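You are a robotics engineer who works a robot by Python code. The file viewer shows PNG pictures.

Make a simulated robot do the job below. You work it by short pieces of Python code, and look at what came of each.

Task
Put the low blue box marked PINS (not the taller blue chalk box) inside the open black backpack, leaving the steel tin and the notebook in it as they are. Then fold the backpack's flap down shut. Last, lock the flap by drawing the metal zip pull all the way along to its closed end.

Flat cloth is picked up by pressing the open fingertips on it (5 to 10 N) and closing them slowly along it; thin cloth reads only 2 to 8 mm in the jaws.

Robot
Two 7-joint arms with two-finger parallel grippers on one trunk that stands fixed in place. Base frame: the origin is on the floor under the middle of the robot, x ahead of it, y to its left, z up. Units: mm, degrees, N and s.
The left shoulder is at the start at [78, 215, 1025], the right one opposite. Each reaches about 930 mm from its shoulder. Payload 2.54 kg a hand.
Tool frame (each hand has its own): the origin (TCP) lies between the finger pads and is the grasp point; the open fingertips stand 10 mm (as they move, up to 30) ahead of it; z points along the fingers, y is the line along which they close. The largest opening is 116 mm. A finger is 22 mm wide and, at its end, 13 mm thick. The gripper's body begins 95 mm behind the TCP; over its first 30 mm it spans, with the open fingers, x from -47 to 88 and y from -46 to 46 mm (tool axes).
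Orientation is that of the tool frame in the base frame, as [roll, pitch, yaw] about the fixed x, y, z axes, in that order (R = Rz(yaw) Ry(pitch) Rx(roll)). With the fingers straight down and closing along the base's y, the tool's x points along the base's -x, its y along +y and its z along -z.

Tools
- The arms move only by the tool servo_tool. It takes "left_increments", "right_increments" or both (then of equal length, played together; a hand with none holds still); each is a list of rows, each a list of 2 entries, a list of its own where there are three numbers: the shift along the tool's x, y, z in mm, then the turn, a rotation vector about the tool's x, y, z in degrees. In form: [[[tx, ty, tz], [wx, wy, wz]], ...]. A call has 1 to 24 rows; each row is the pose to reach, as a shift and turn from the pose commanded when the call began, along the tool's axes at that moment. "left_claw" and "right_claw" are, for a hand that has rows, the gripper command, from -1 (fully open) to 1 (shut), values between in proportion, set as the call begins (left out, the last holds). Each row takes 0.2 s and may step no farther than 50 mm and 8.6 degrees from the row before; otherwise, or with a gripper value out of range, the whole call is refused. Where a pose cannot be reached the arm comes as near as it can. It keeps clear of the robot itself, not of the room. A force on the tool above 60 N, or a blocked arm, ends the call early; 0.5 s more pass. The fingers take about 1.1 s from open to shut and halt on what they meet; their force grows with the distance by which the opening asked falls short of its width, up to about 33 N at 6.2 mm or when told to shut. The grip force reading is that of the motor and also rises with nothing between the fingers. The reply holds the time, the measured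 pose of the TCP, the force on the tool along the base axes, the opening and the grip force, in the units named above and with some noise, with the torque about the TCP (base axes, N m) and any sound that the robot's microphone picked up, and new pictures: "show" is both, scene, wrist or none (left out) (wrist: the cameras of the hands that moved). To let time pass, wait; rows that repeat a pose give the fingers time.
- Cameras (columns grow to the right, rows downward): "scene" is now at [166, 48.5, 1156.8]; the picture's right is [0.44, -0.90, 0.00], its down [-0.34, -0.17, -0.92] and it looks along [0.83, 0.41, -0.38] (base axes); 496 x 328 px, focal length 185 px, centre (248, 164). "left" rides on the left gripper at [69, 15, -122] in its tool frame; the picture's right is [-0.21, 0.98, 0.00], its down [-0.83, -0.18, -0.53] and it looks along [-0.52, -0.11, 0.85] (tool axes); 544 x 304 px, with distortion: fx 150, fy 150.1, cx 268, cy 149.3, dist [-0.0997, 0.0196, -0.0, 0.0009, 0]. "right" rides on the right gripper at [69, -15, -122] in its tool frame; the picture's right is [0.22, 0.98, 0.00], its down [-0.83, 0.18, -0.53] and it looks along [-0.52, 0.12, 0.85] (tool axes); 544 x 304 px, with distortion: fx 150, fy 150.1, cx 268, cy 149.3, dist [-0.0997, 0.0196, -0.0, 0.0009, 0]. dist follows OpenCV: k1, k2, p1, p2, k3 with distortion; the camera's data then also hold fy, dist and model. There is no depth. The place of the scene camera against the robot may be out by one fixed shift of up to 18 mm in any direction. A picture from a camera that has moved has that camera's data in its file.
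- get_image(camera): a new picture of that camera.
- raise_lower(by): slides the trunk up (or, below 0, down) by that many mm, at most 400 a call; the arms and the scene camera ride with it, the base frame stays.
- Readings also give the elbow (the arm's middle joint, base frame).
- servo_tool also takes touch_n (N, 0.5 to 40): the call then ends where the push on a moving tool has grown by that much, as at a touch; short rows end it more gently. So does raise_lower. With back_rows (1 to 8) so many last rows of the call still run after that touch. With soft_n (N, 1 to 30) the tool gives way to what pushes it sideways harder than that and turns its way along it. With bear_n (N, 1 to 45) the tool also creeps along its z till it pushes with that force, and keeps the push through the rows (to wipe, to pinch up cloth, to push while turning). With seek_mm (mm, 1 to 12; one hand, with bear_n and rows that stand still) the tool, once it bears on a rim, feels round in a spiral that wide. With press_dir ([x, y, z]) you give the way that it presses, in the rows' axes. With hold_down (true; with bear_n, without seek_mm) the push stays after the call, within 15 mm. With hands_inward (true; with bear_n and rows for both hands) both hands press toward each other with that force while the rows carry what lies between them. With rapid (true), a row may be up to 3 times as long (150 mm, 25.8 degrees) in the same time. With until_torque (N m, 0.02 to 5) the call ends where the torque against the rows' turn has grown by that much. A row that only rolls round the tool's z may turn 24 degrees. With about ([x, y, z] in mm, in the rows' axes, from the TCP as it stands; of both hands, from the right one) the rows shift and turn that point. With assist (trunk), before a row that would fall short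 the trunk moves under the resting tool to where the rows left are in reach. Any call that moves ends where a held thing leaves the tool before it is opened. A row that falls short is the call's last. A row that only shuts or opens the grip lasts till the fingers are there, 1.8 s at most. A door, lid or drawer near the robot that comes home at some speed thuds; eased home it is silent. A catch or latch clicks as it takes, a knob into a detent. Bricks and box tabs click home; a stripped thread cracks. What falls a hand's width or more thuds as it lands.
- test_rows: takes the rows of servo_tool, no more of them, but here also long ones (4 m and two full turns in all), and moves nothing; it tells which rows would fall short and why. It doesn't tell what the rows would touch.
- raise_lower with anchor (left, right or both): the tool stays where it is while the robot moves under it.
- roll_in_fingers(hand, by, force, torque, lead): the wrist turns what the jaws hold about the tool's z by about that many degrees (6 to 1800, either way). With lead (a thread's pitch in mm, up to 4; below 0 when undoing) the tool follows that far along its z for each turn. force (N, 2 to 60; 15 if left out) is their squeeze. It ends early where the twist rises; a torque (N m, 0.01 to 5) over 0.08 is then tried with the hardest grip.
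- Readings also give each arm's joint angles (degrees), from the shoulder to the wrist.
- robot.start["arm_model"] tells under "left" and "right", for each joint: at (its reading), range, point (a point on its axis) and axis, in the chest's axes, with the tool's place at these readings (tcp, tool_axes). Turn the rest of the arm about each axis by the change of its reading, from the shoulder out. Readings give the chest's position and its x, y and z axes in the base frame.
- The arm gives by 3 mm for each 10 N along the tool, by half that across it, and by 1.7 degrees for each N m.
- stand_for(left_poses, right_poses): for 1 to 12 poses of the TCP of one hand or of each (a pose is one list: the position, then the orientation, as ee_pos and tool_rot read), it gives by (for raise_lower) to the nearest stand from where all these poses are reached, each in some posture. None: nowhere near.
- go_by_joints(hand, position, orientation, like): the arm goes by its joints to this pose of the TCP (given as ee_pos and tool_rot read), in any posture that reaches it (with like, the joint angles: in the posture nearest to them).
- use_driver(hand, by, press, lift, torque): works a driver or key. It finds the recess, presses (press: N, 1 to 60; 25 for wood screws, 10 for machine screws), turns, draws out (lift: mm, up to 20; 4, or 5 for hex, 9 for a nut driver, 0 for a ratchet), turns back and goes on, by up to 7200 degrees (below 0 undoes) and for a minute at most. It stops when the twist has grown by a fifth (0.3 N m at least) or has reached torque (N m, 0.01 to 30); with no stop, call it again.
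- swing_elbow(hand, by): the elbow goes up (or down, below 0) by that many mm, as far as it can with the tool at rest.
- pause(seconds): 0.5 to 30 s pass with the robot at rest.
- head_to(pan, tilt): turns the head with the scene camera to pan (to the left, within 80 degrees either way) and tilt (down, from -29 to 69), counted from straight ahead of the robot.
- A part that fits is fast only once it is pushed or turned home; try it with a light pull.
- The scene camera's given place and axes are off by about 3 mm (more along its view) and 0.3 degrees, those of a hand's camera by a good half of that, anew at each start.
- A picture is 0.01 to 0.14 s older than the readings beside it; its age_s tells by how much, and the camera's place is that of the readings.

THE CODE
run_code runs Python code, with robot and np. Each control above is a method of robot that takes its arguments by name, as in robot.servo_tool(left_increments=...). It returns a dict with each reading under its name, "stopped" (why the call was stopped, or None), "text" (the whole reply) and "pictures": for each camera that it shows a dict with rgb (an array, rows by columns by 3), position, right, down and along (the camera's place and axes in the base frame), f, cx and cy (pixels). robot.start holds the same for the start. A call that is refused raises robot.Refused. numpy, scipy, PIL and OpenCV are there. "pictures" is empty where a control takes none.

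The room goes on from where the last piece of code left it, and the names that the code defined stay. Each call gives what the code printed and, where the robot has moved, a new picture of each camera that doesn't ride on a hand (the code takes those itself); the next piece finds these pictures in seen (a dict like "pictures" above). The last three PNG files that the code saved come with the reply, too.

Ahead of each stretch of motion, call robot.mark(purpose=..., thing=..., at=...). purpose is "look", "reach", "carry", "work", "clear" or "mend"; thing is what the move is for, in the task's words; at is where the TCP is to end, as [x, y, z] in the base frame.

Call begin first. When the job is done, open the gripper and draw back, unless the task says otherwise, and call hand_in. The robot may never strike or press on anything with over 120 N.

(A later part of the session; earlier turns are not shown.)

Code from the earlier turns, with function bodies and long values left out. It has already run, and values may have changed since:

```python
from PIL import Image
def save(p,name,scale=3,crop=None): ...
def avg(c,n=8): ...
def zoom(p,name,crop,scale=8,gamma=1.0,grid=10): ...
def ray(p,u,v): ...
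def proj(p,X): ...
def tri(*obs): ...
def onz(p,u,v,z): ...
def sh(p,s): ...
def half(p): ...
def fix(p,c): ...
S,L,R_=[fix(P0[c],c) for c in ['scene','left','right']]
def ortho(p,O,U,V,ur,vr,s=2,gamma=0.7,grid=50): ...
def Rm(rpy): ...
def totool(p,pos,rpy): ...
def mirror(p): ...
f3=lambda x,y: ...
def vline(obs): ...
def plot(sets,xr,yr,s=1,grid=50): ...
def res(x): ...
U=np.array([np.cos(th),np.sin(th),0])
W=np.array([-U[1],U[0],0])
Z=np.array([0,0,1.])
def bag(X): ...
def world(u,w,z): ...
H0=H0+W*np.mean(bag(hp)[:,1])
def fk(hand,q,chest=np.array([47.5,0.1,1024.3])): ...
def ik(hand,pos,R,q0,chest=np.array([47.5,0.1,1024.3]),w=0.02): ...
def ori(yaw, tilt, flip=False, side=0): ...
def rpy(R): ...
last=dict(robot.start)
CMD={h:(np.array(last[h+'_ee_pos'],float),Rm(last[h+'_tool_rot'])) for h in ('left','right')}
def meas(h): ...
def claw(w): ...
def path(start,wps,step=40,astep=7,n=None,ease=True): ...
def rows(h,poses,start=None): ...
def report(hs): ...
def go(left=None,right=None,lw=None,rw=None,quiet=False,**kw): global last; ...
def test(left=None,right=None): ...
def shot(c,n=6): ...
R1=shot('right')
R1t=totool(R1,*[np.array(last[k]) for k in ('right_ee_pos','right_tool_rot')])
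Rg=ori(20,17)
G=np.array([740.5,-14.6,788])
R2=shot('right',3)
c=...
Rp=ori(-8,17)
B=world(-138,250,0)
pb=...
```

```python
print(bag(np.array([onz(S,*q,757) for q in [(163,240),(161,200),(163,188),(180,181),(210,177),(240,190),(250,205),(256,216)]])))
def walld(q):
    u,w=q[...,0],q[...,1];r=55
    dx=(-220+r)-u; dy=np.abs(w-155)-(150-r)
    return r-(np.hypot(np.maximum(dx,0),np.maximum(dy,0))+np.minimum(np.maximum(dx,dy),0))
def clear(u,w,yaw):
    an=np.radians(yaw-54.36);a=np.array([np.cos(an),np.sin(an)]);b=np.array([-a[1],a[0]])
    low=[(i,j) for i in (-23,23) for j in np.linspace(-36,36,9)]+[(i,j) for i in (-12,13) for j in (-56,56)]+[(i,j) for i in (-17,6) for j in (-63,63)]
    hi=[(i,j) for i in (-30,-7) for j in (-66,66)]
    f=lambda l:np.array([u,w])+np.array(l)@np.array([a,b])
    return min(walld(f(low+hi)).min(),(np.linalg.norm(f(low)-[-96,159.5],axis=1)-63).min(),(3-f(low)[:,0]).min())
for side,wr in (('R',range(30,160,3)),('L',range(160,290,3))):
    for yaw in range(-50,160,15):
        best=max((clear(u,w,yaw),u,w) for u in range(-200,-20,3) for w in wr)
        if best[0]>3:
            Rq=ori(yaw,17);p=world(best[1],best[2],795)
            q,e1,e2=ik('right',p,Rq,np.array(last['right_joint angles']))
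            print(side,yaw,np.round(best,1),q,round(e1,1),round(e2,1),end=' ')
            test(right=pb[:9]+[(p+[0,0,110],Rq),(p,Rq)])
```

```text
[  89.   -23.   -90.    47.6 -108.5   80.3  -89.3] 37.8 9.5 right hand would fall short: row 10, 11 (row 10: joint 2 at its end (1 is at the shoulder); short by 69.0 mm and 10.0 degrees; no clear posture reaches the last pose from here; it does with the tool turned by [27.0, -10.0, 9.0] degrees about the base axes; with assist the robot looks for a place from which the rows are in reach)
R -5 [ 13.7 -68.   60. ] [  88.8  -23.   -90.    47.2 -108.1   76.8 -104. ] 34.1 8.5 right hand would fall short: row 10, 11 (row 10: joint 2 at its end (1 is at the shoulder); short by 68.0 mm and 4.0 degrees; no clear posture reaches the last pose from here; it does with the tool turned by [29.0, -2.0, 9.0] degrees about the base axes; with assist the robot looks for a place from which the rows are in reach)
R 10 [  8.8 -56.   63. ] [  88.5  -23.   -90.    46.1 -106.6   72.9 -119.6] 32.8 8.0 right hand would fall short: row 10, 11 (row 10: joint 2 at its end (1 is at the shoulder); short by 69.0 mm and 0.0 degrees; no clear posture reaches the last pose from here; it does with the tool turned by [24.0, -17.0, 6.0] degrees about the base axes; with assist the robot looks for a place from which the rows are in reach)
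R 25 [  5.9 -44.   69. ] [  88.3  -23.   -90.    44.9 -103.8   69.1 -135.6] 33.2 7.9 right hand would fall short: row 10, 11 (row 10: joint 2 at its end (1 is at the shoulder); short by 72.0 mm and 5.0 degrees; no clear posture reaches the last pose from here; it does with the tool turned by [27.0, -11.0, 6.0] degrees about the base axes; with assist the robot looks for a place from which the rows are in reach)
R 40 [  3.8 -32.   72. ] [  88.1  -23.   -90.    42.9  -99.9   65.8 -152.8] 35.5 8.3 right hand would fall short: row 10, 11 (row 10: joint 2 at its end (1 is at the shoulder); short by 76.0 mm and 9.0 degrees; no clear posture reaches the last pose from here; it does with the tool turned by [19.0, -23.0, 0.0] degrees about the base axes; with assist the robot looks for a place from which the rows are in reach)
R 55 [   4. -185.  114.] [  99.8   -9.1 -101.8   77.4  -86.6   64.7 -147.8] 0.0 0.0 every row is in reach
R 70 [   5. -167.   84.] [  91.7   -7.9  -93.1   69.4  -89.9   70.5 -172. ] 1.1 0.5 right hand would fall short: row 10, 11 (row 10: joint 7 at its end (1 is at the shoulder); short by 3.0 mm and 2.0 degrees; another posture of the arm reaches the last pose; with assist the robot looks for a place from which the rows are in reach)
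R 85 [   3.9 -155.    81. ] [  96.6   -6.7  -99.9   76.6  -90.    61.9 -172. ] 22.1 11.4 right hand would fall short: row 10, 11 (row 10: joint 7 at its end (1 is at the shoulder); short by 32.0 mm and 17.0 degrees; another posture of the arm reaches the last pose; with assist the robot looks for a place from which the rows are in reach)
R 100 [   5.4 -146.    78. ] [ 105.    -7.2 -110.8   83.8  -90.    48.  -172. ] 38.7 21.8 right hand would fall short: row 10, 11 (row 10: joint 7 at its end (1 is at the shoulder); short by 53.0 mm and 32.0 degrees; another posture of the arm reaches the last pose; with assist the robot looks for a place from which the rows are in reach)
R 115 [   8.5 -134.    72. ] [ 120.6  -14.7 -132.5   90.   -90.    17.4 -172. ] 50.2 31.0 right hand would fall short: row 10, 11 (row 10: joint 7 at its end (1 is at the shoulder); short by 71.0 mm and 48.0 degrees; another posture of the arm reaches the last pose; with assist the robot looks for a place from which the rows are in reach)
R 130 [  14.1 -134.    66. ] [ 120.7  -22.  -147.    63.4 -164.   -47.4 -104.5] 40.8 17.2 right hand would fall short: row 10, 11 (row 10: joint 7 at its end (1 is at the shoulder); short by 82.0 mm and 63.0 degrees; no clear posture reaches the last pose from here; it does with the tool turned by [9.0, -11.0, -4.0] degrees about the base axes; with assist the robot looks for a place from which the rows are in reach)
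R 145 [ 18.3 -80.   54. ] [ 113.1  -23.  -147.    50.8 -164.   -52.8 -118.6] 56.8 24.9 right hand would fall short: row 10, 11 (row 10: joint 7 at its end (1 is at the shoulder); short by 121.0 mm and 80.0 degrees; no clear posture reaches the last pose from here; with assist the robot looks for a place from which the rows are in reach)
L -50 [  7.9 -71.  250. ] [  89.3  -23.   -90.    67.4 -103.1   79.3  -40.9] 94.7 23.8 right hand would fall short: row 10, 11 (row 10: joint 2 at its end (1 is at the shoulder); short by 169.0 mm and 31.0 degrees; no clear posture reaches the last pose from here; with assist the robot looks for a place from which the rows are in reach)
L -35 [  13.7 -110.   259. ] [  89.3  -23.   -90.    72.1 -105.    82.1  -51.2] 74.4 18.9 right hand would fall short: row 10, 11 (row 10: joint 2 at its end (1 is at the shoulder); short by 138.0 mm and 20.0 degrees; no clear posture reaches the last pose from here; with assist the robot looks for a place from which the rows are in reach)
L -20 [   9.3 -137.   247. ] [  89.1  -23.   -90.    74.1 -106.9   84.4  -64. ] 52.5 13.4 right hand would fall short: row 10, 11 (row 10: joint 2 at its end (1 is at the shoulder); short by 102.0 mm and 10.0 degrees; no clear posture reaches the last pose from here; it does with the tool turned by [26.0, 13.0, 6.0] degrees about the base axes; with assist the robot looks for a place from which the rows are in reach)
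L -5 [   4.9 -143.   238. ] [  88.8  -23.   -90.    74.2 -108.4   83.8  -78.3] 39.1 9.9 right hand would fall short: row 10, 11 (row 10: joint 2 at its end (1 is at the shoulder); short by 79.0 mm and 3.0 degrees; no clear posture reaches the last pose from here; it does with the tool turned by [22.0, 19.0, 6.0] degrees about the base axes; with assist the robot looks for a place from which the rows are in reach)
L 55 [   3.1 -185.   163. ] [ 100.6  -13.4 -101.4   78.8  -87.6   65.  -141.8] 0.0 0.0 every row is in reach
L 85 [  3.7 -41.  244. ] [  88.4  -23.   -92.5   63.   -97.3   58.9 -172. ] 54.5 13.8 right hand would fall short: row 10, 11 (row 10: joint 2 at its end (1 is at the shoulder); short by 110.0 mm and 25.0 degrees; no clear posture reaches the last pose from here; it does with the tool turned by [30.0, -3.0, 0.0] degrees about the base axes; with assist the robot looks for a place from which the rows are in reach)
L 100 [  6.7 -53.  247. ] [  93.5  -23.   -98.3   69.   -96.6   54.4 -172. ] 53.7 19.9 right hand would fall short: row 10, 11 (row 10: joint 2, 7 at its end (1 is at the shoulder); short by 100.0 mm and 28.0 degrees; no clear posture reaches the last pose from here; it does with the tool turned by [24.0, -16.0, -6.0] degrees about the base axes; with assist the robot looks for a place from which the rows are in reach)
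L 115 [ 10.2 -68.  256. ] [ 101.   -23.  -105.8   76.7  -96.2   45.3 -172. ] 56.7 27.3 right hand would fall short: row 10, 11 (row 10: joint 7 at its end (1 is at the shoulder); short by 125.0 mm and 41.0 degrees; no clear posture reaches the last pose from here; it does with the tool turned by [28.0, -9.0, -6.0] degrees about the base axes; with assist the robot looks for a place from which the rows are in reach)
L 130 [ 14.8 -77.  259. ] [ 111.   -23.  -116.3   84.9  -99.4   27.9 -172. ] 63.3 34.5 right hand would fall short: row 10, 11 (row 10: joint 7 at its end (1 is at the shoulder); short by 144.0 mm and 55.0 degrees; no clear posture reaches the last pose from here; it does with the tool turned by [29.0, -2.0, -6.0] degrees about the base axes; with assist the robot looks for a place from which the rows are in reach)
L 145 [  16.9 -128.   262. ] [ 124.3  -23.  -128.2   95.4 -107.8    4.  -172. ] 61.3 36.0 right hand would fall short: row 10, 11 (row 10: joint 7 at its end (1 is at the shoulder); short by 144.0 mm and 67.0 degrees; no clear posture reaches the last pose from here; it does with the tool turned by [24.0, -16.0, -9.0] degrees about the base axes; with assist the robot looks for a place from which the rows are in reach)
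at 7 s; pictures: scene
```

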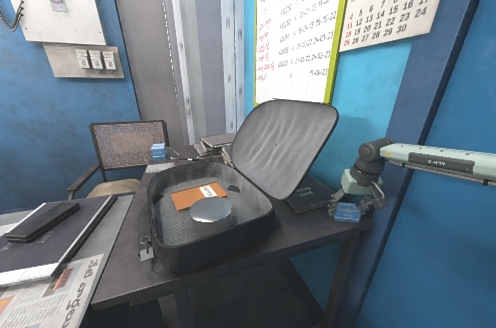

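```python
print(bag(np.array([onz(S,*q,757) for q in [(163,240),(161,200),(163,188),(180,181),(210,177),(240,190),(250,205),(256,216)]])))
def clear(u,w,yaw,op=80,det=False):
    an=np.radians(yaw-54.36);a=np.array([np.cos(an),np.sin(an)]);b=np.array([-a[1],a[0]]);h=op/2
    low=[(i,j) for i in (-23,23) for j in np.linspace(-36,36,9)]+[(i,j) for i in (-12,13) for j in (-h-13,h+13)]+[(i,j) for i in (-17,6) for j in (-h-20,h+20)]
    hi=[(i,j) for i in (-30,-7) for j in (-h-21,h+21)]
    f=lambda l:np.array([u,w])+np.array(l)@np.array([a,b])
    r=(walld(f(low+hi)).min(),(np.linalg.norm(f(low)-[-96,159.5],axis=1)-62).min(),(3-f(low)[:,0]).min())
    return r if det else min(r)
for side,wr in (('R',range(60,160,2)),('L',range(160,260,2))):
    for yaw in range(20,80,5):
        best=max((clear(u,w,yaw),u,w) for u in range(-200,-130,2) for w in wr)
        if best[0]>3:
            Rq=ori(yaw,17);p=world(best[1],best[2],795)
            q,e1,e2=ik('right',p,Rq,np.array(last['right_joint angles']))
            print(side,yaw,np.round(best,1),q,robot.test_rows(right_increments=rows('right',pb[:9]+[(p+[0,0,110],Rq),(p,Rq)]))['text'][:130])
ims=[ortho(p,H0+z*Z,U,W,(-270,30),(-30,350),2.0,0.7,20) for p,z in ((L,809),(L,839),(S,839))]
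Image.fromarray(np.hstack(ims)).save('a.png')
```

```text
[[-102.   297.2  757. ]
 [ 110.1  284.8  757. ]
 [ 201.5  269.6  757. ]
 [ 232.7  197.2  757. ]
 [ 208.6   68.   757. ]
 [  38.    -3.2  757. ]
 [ -71.4   10.7  757. ]
 [-133.3   22.7  757. ]]
R 55 [   4.9 -184.   108. ] [  99.6   -8.7 -101.8   76.9  -86.4   64.7 -148.8] every row is in reach
R 60 [   6.3 -176.    90. ] [  98.3   -8.1 -101.1   73.2  -84.6   64.8 -158.5] every row is in reach
R 65 [   6.9 -172.    86. ] [  97.4   -8.1 -100.3   71.2  -83.4   65.2 -166. ] every row is in reach
R 70 [   6.7 -168.    84. ] [  91.7   -7.7  -93.1   69.6  -89.8   70.6 -172. ] right hand would fall short: row 10, 11 (row 10: joint 7 at its end (1 is at the shoulder); short by 3.0 mm and 1.0 degrees; anoth
R 75 [   6.5 -162.    80. ] [  93.1   -7.2  -95.1   71.8  -90.    67.9 -172. ] right hand would fall short: row 10, 11 (row 10: joint 7 at its end (1 is at the shoulder); short by 14.0 mm and 7.0 degrees; anot
L 20 [   4.8 -156.   232. ] [  88.7  -23.   -90.    74.5 -108.2   82.  -102. ] right hand would fall short: row 10, 11 (row 10: joint 2 at its end (1 is at the shoulder); short by 38.0 mm and 2.0 degrees; no c
L 25 [   4.7 -158.   232. ] [  88.7  -23.   -90.    74.4 -107.7   81.5 -106.9] right hand would fall short: row 10, 11 (row 10: joint 2 at its end (1 is at the shoulder); short by 30.0 mm and 2.0 degrees; no c
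L 30 [   5.1 -162.   232. ] [  88.8  -23.   -90.    74.4 -107.1   81.2 -111.7] right hand would fall short: row 10, 11 (row 10: joint 2 at its end (1 is at the shoulder); short by 21.0 mm and 2.0 degrees; no c
L 35 [   4.8 -166.   230. ] [  89.   -23.   -90.    74.2 -106.2   80.9 -116.8] right hand would fall short: row 10, 11 (row 10: joint 2 at its end (1 is at the shoulder); short by 10.0 mm and 1.0 degrees; no c
L 40 [   4.8 -170.   228. ] [  89.5  -23.   -90.3   73.8 -104.8   80.4 -122. ] every row is in reach
L 45 [   4.9 -174.   226. ] [ 102.3  -22.9 -101.3   75.2  -88.7   67.2 -125.4] every row is in reach
L 50 [   4.5 -180.   216. ] [ 101.8  -20.2 -101.1   77.4  -88.6   66.2 -131. ] every row is in reach
L 55 [   3.3 -186.   188. ] [ 101.   -15.7 -101.1   79.4  -88.1   65.2 -138.7] every row is in reach
at 7 s; pictures: scene, a.png
```

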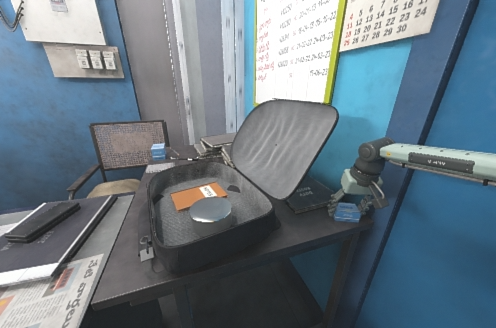

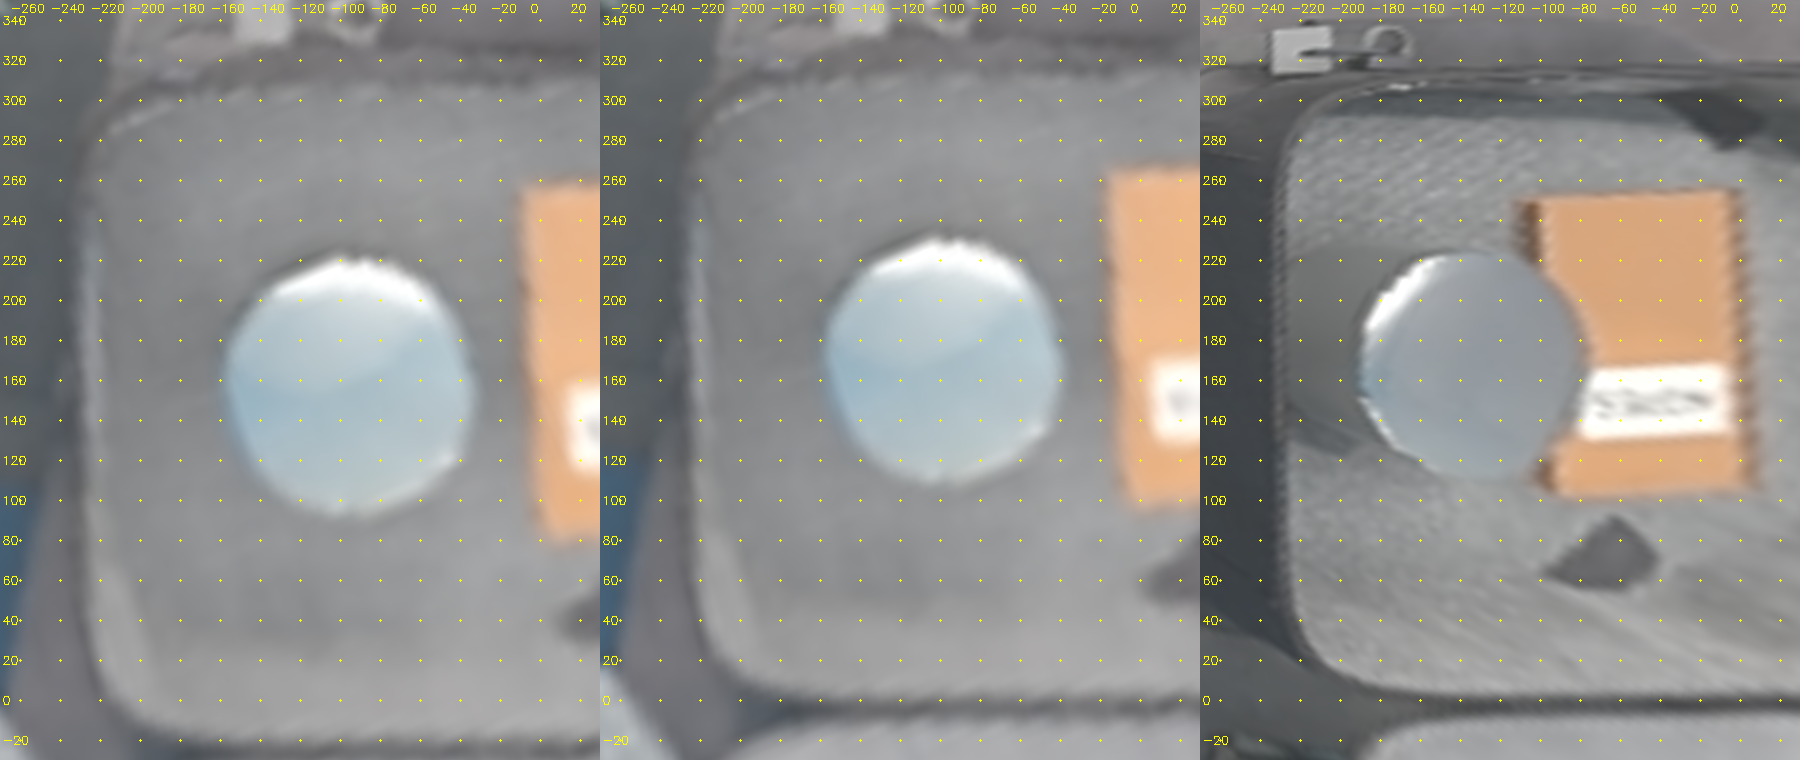

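```python
Rp=ori(63,17);ap=np.array([np.cos(np.radians(63)),np.sin(np.radians(63)),0])
B=world(-173,86,0)-4*ap
pb=path(CMD['right'],[(world(-283,-212,848),Rg),(world(-303,-90,908),ori(36,17)),(world(-262,35,915),ori(53,17)),(B+[0,0,897],Rp)],step=38)
print(len(pb));t=robot.test_rows(right_increments=rows('right',pb+[(B+[0,0,790],Rp)]))['text'];print(t)
print(bag(np.array([p for p,_ in pb])))
if t.startswith('every'):
    robot.mark(purpose='carry',thing='low blue box marked PINS',at=list(B+[0,0,793]))
    go(right=pb)
    R3=shot('right');L3=shot('left');S3=shot('scene')
    zoom(R3,'a.png',(0,0,544,304),3,0.7,20)
    zoom(S3,'b.png',(120,80,360,300),5,0.7,20)
```

```text
14
every row is in reach
[[-266.4 -226.8  800.7]
 [-274.6 -221.7  825.9]
 [-285.2 -208.4  852.8]
 [-294.1 -182.7  874.1]
 [-300.2 -147.3  892.1]
 [-303.1 -110.   904.4]
 [-302.2  -76.4  909.3]
 [-297.4  -38.3  912.1]
 [-286.7   -0.   914.1]
 [-268.1   29.9  915. ]
 [-241.6   49.4  913.3]
 [-211.9   68.3  906.7]
 [-188.7   80.3  900.3]
 [-177.    85.4  897. ]]
right err [-0.4  0.2 -1.2] [-0.4  0.1  0.2]
t 10.1 stopped None chest [48.0, -0.1, 1024.9]
right [535.3, 237.3, 895.8] bag [-177.    85.8  895.8] [-179.9, 16.6, -116.8] F [-0.6, 0.2, -1.1] T [-0.02, -0.02, -0.01] grip 70.3 18.8 q [106.8, -7.6, -95.1, 70.3, -76.0, 72.8, -165.6] elbow [411.0, -146.7, 1123.0]
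right joints allow a turn about the tool's z of [350.0, 0.0]
at 10 s; pictures: scene, a.png, b.png
```

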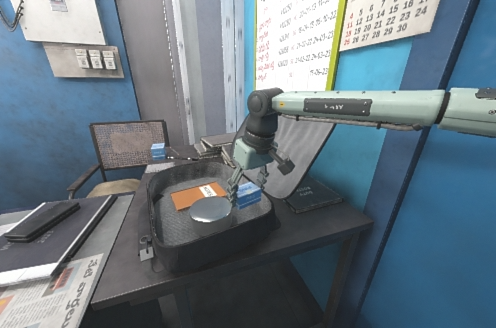

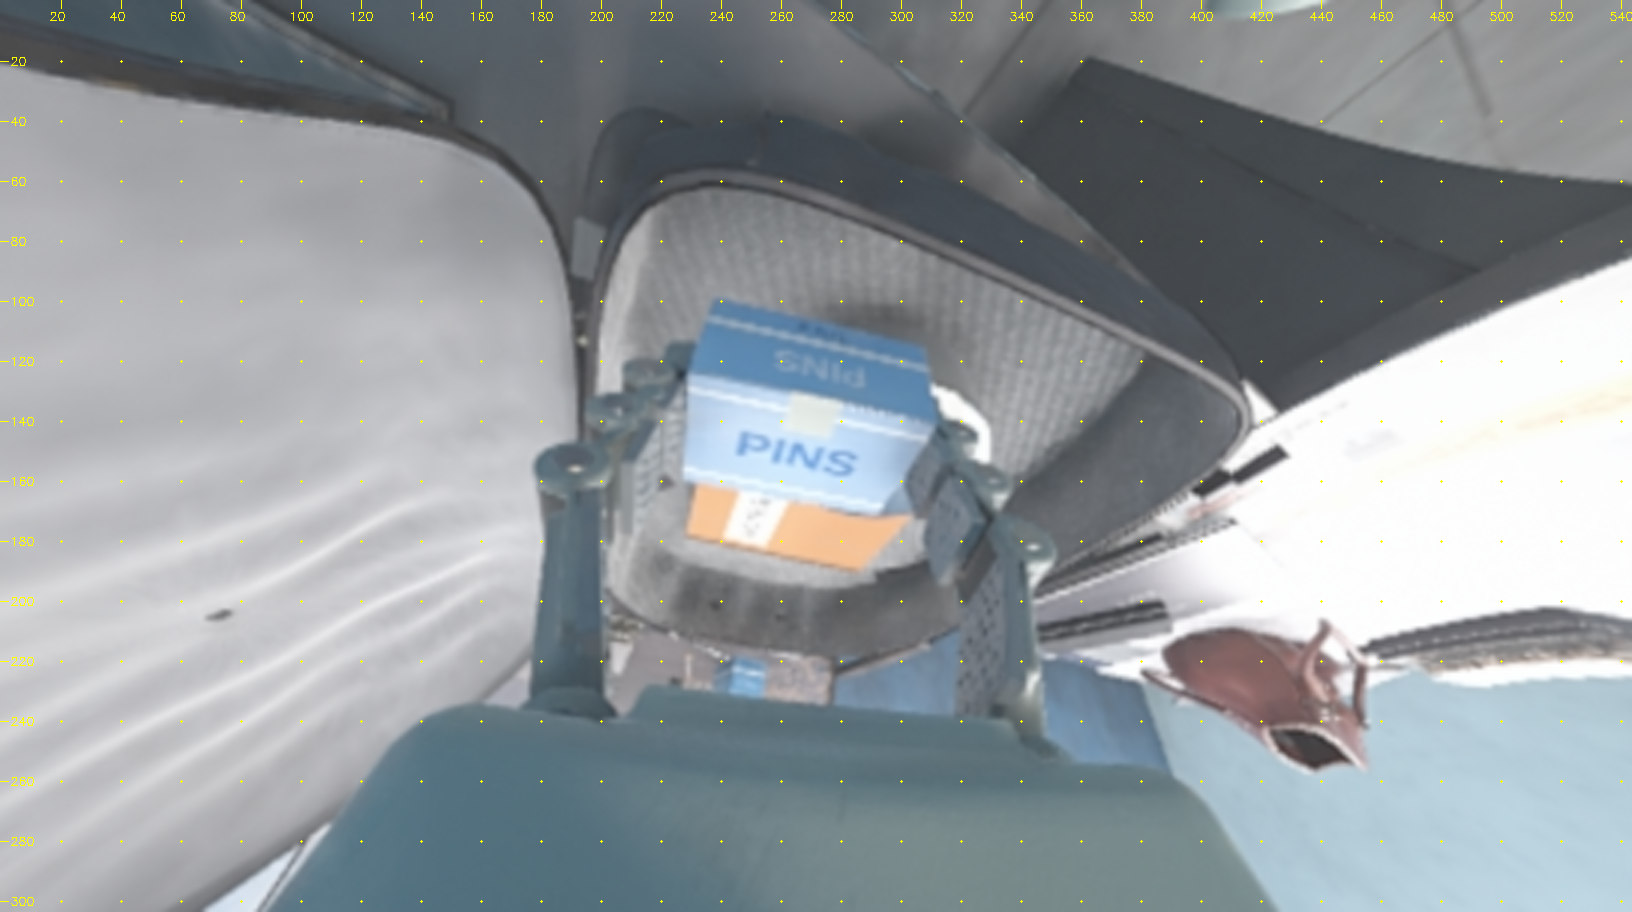

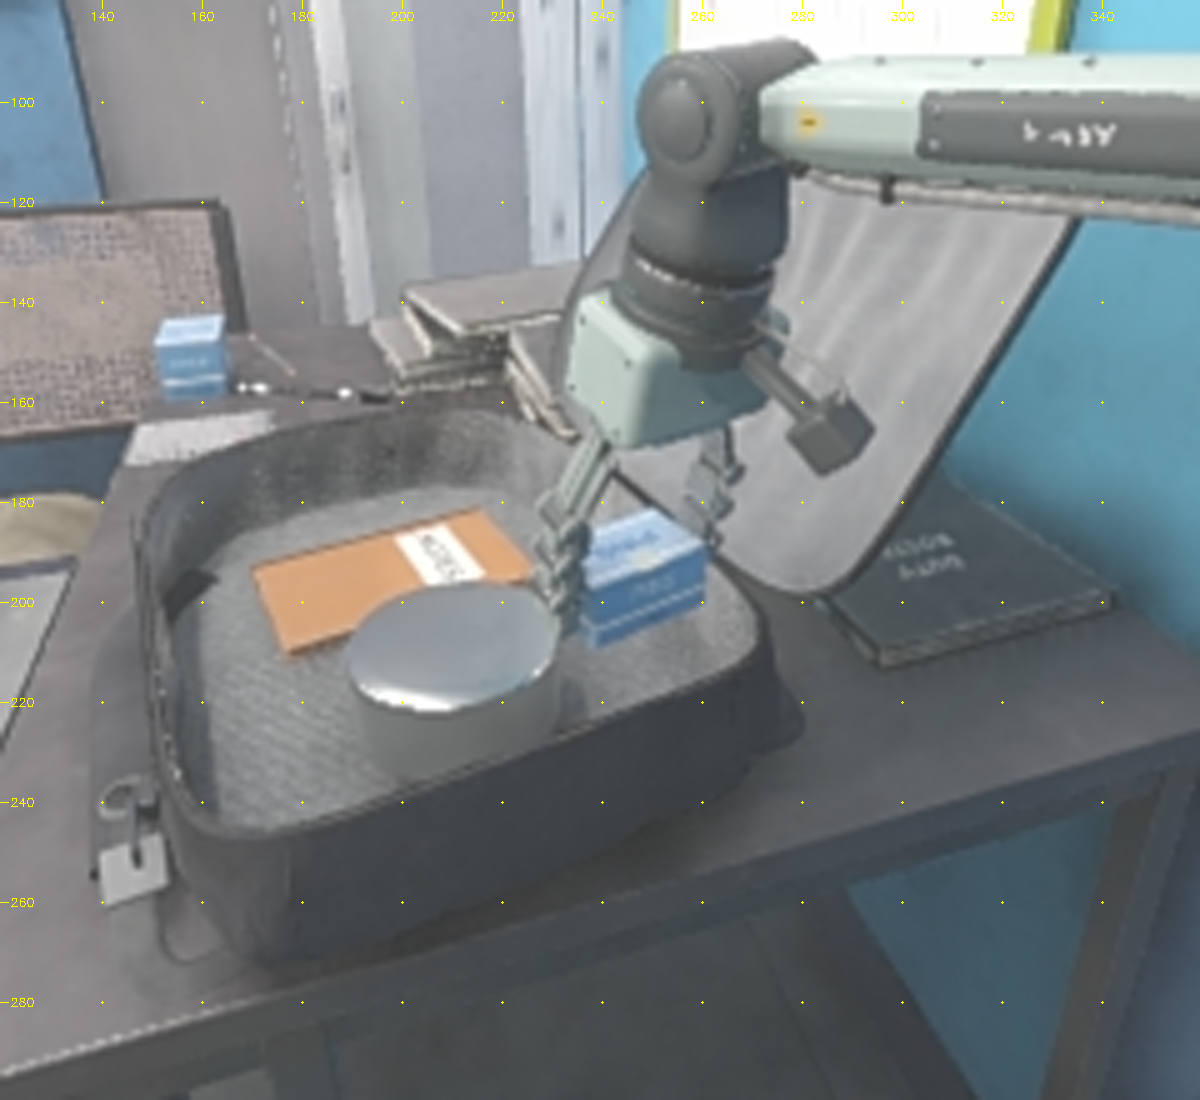

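```python
ims=[ortho(p,H0+z*Z,U,W,(-270,30),(-30,350),2.0,0.7,20) for p,z in ((R3,839),(R3,809),(R3,757))]
Image.fromarray(np.hstack(ims)).save('a.png')
zoom(R3,'b.png',(330,90,440,210),10,0.7,10)
print('dot',tri((S,275.7,144),(L,251.6,197.3),(R_,287,207.5),(R3,72.5,204.5)))
print('nb2',tri((S,170,193),(L,308.8,121),(R_,358,155),(R3,287,189.5)))
print('nb3',tri((S,215.5,181.3),(L,291.8,153),(R_,327.5,175.5),(R3,228,178)))
```

```text
dot (array([816.8, 250.2, 944.5]), [array([-0.3, -0.7]), array([-0.4,  0.2]), array([0.2, 0.1]), array([ 1.8, -2.8])])
nb2 (array([570. , 571.4, 775. ]), [array([-0.6,  0. ]), array([-0.5,  0.1]), array([0.4, 0. ]), array([-0.7, -0.4])])
nb3 (array([726.7, 474.1, 775. ]), [array([-0. , -0.5]), array([-0.2,  0.1]), array([ 0.6, -0.2]), array([-0.4, -0.9])])
at 10 s; pictures: a.png, b.png
```

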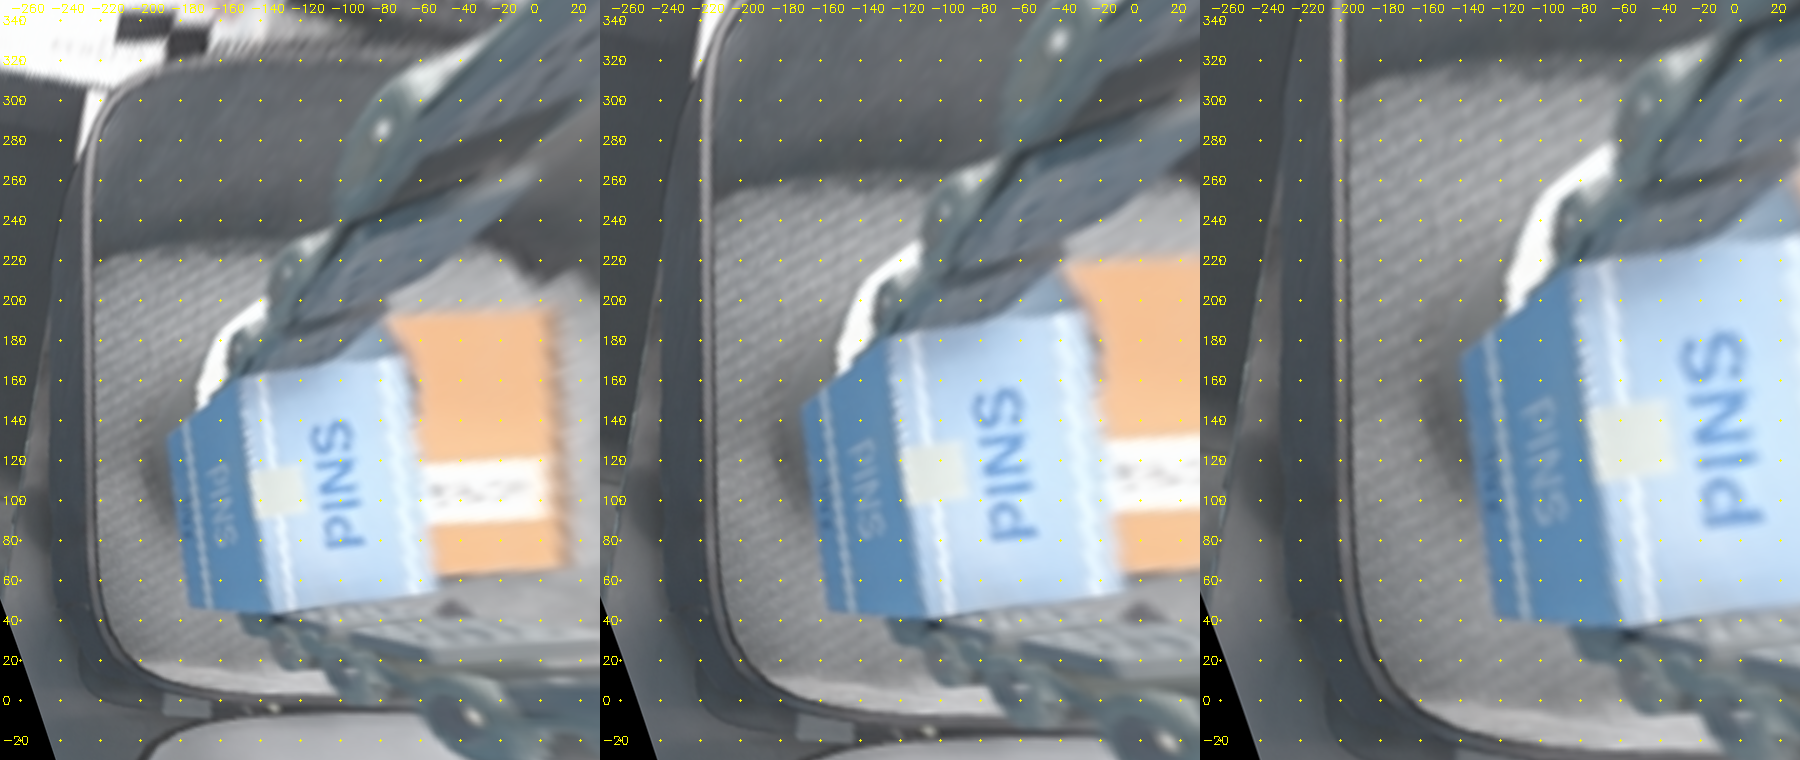

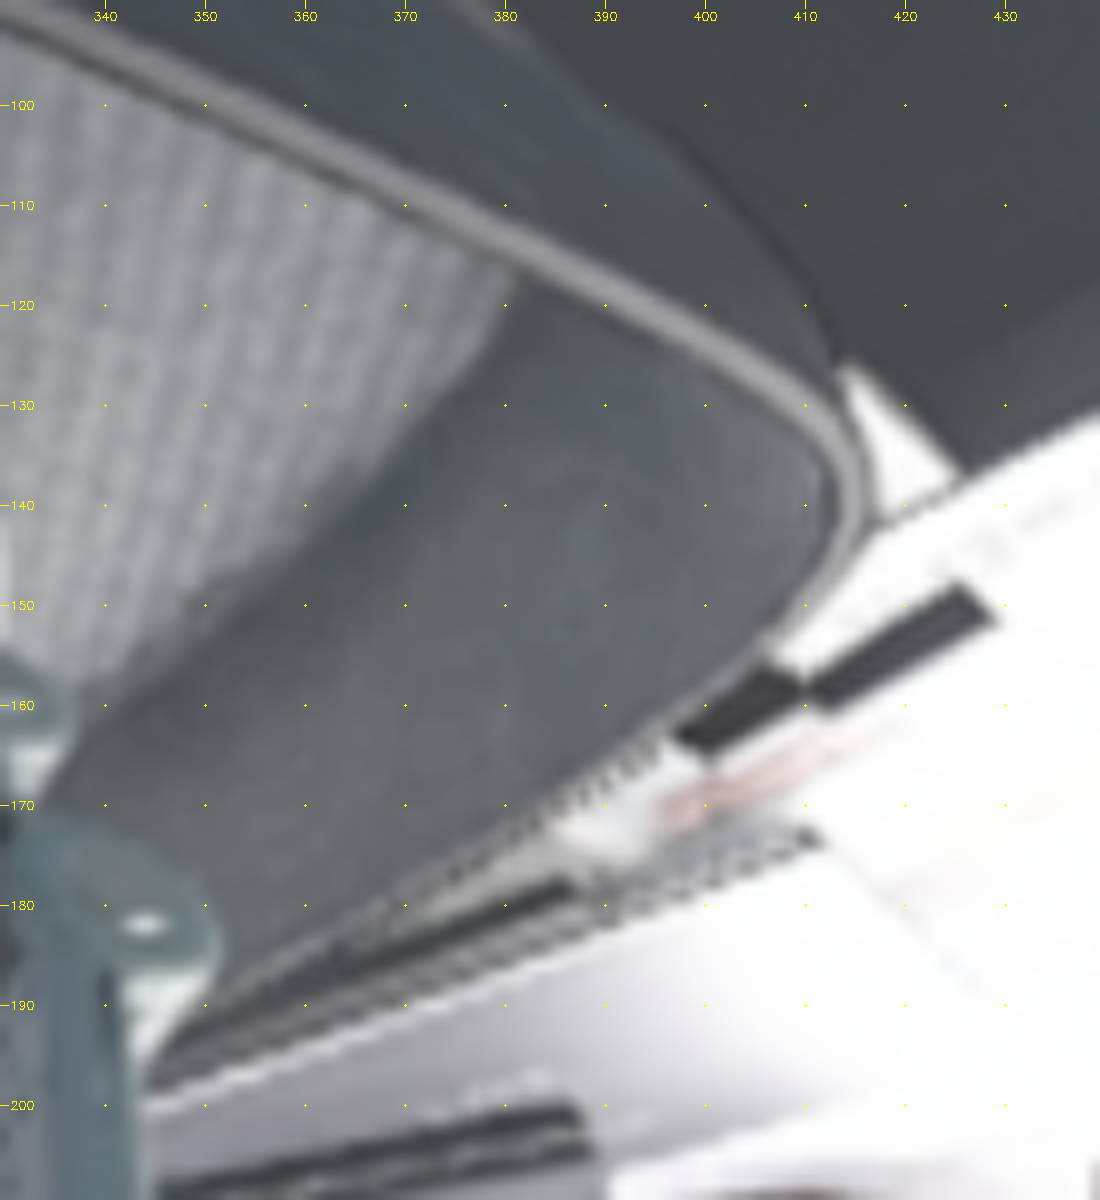

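```python
go(right=path(CMD['right'],[(B+[0,0,812],Rp)],step=20))
if not last['stopped'] and abs(last['right_force'][2])<4:
    go(right=path(CMD['right'],[(B+[0,0,785],Rp)],step=4,ease=False),touch_n=3)
R4=shot('right');S4=shot('scene')
zoom(R4,'a.png',(0,0,544,304),3,0.7,20)
zoom(S4,'b.png',(120,80,360,300),5,0.7,20)
```

```text
right err [-3.1  2.3  6.2] [-0.5 -1.2  0.4]
t 12.0 stopped None chest [47.8, 1.2, 1025.6]
right [532.6, 239.4, 818.2] bag [-176.9   89.3  818.2] [-178.6, 17.1, -116.2] F [-2.2, 3.2, 11.4] T [-0.46, -0.47, 0.06] grip 69.9 18.5 q [101.4, -8.0, -101.3, 73.3, -81.5, 65.2, -162.7] elbow [414.1, -147.6, 1089.3]
right joints allow a turn about the tool's z of [350.0, -10.0]
at 12 s; pictures: scene, a.png, b.png
```

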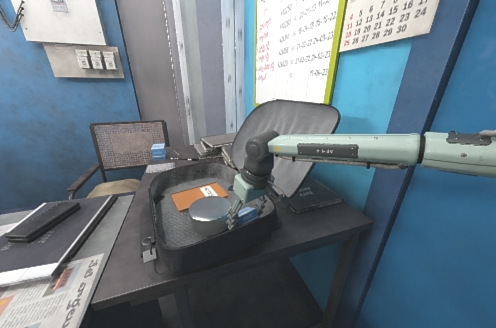

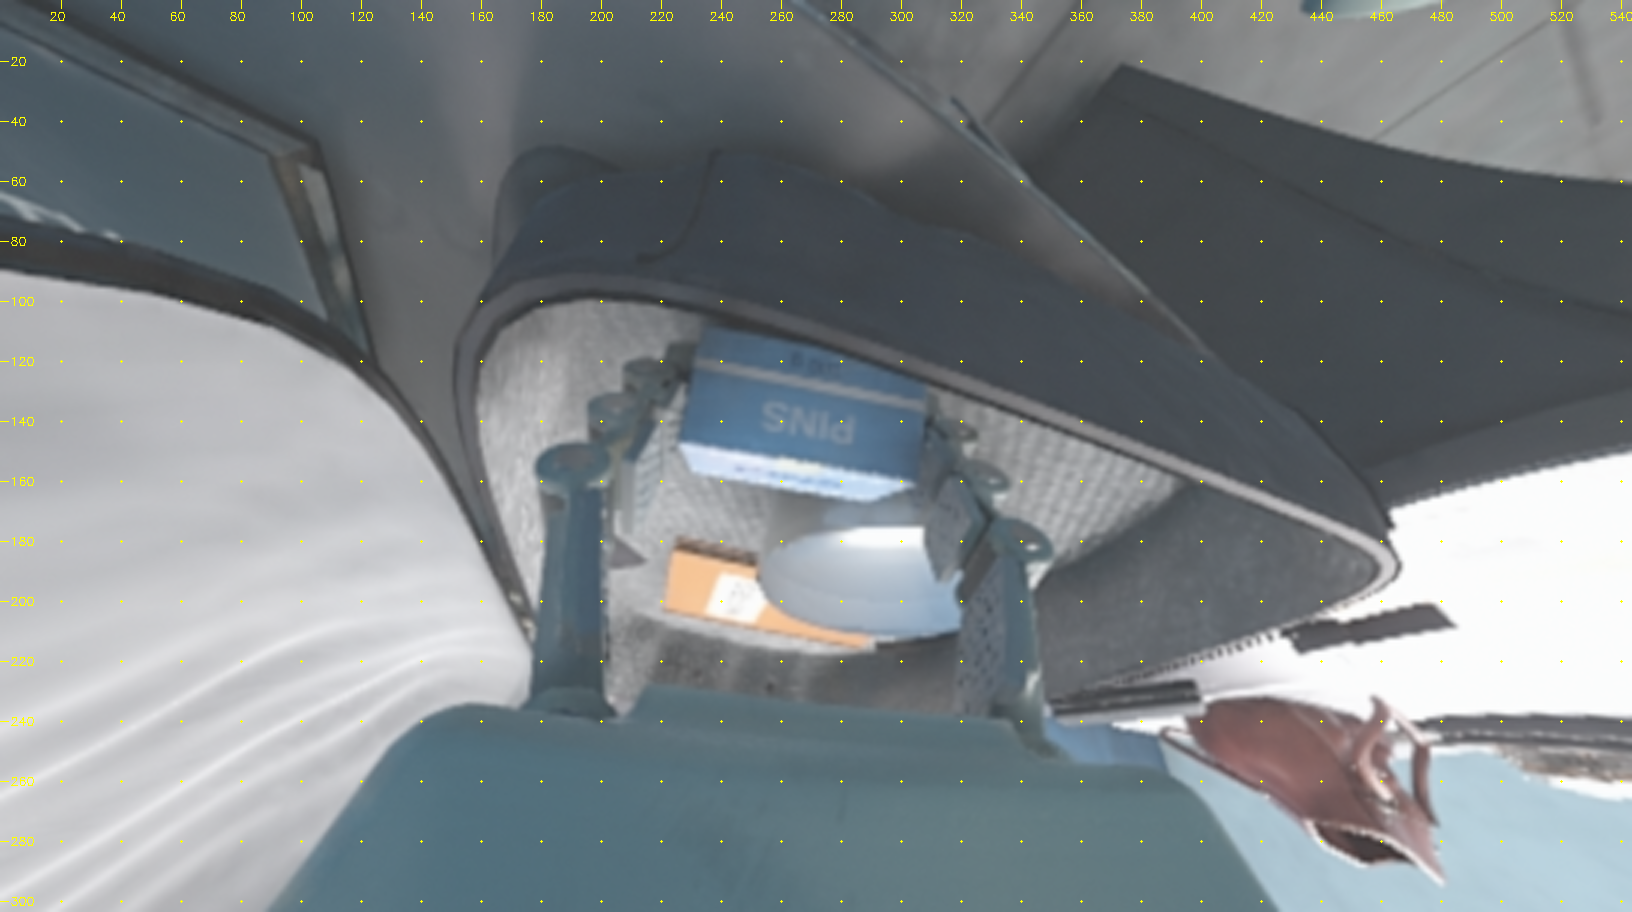

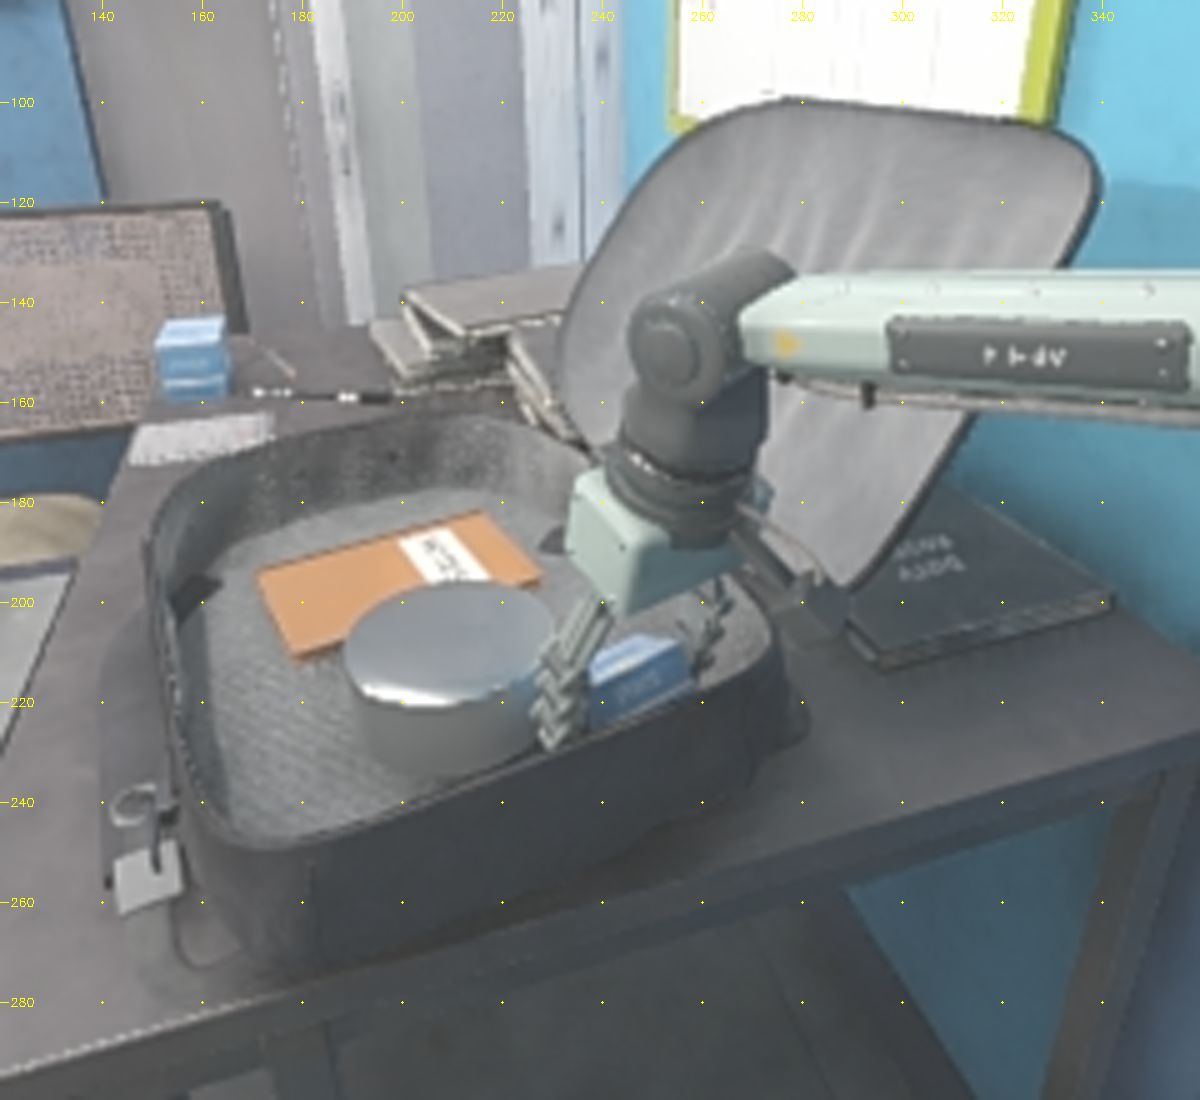

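```python
L4=shot('left')
print(S4['position'],S3['position'],S4['along'],S3['along'])
ims=[ortho(p,H0+z*Z,U,W,(-270,30),(-30,350),2.0,0.7,20) for p,z in ((R4,839),(R4,812),(S4,839))]
Image.fromarray(np.hstack(ims)).save('a.png')
zoom(R4,'b.png',(140,70,360,240),7,0.6,10)
a=zoom(L3,'c.png',(200,60,330,180),7,0.7,10);b=zoom(L4,'c.png',(200,60,330,180),7,0.7,10)
Image.fromarray(np.hstack([a,b])).save('c.png')
```

```text
[ 161.5   44.1 1141.7] [ 162.5   44.2 1140.9] [ 0.8  0.4 -0.4] [ 0.8  0.4 -0.4]
at 12 s; pictures: a.png, b.png, c.png
```

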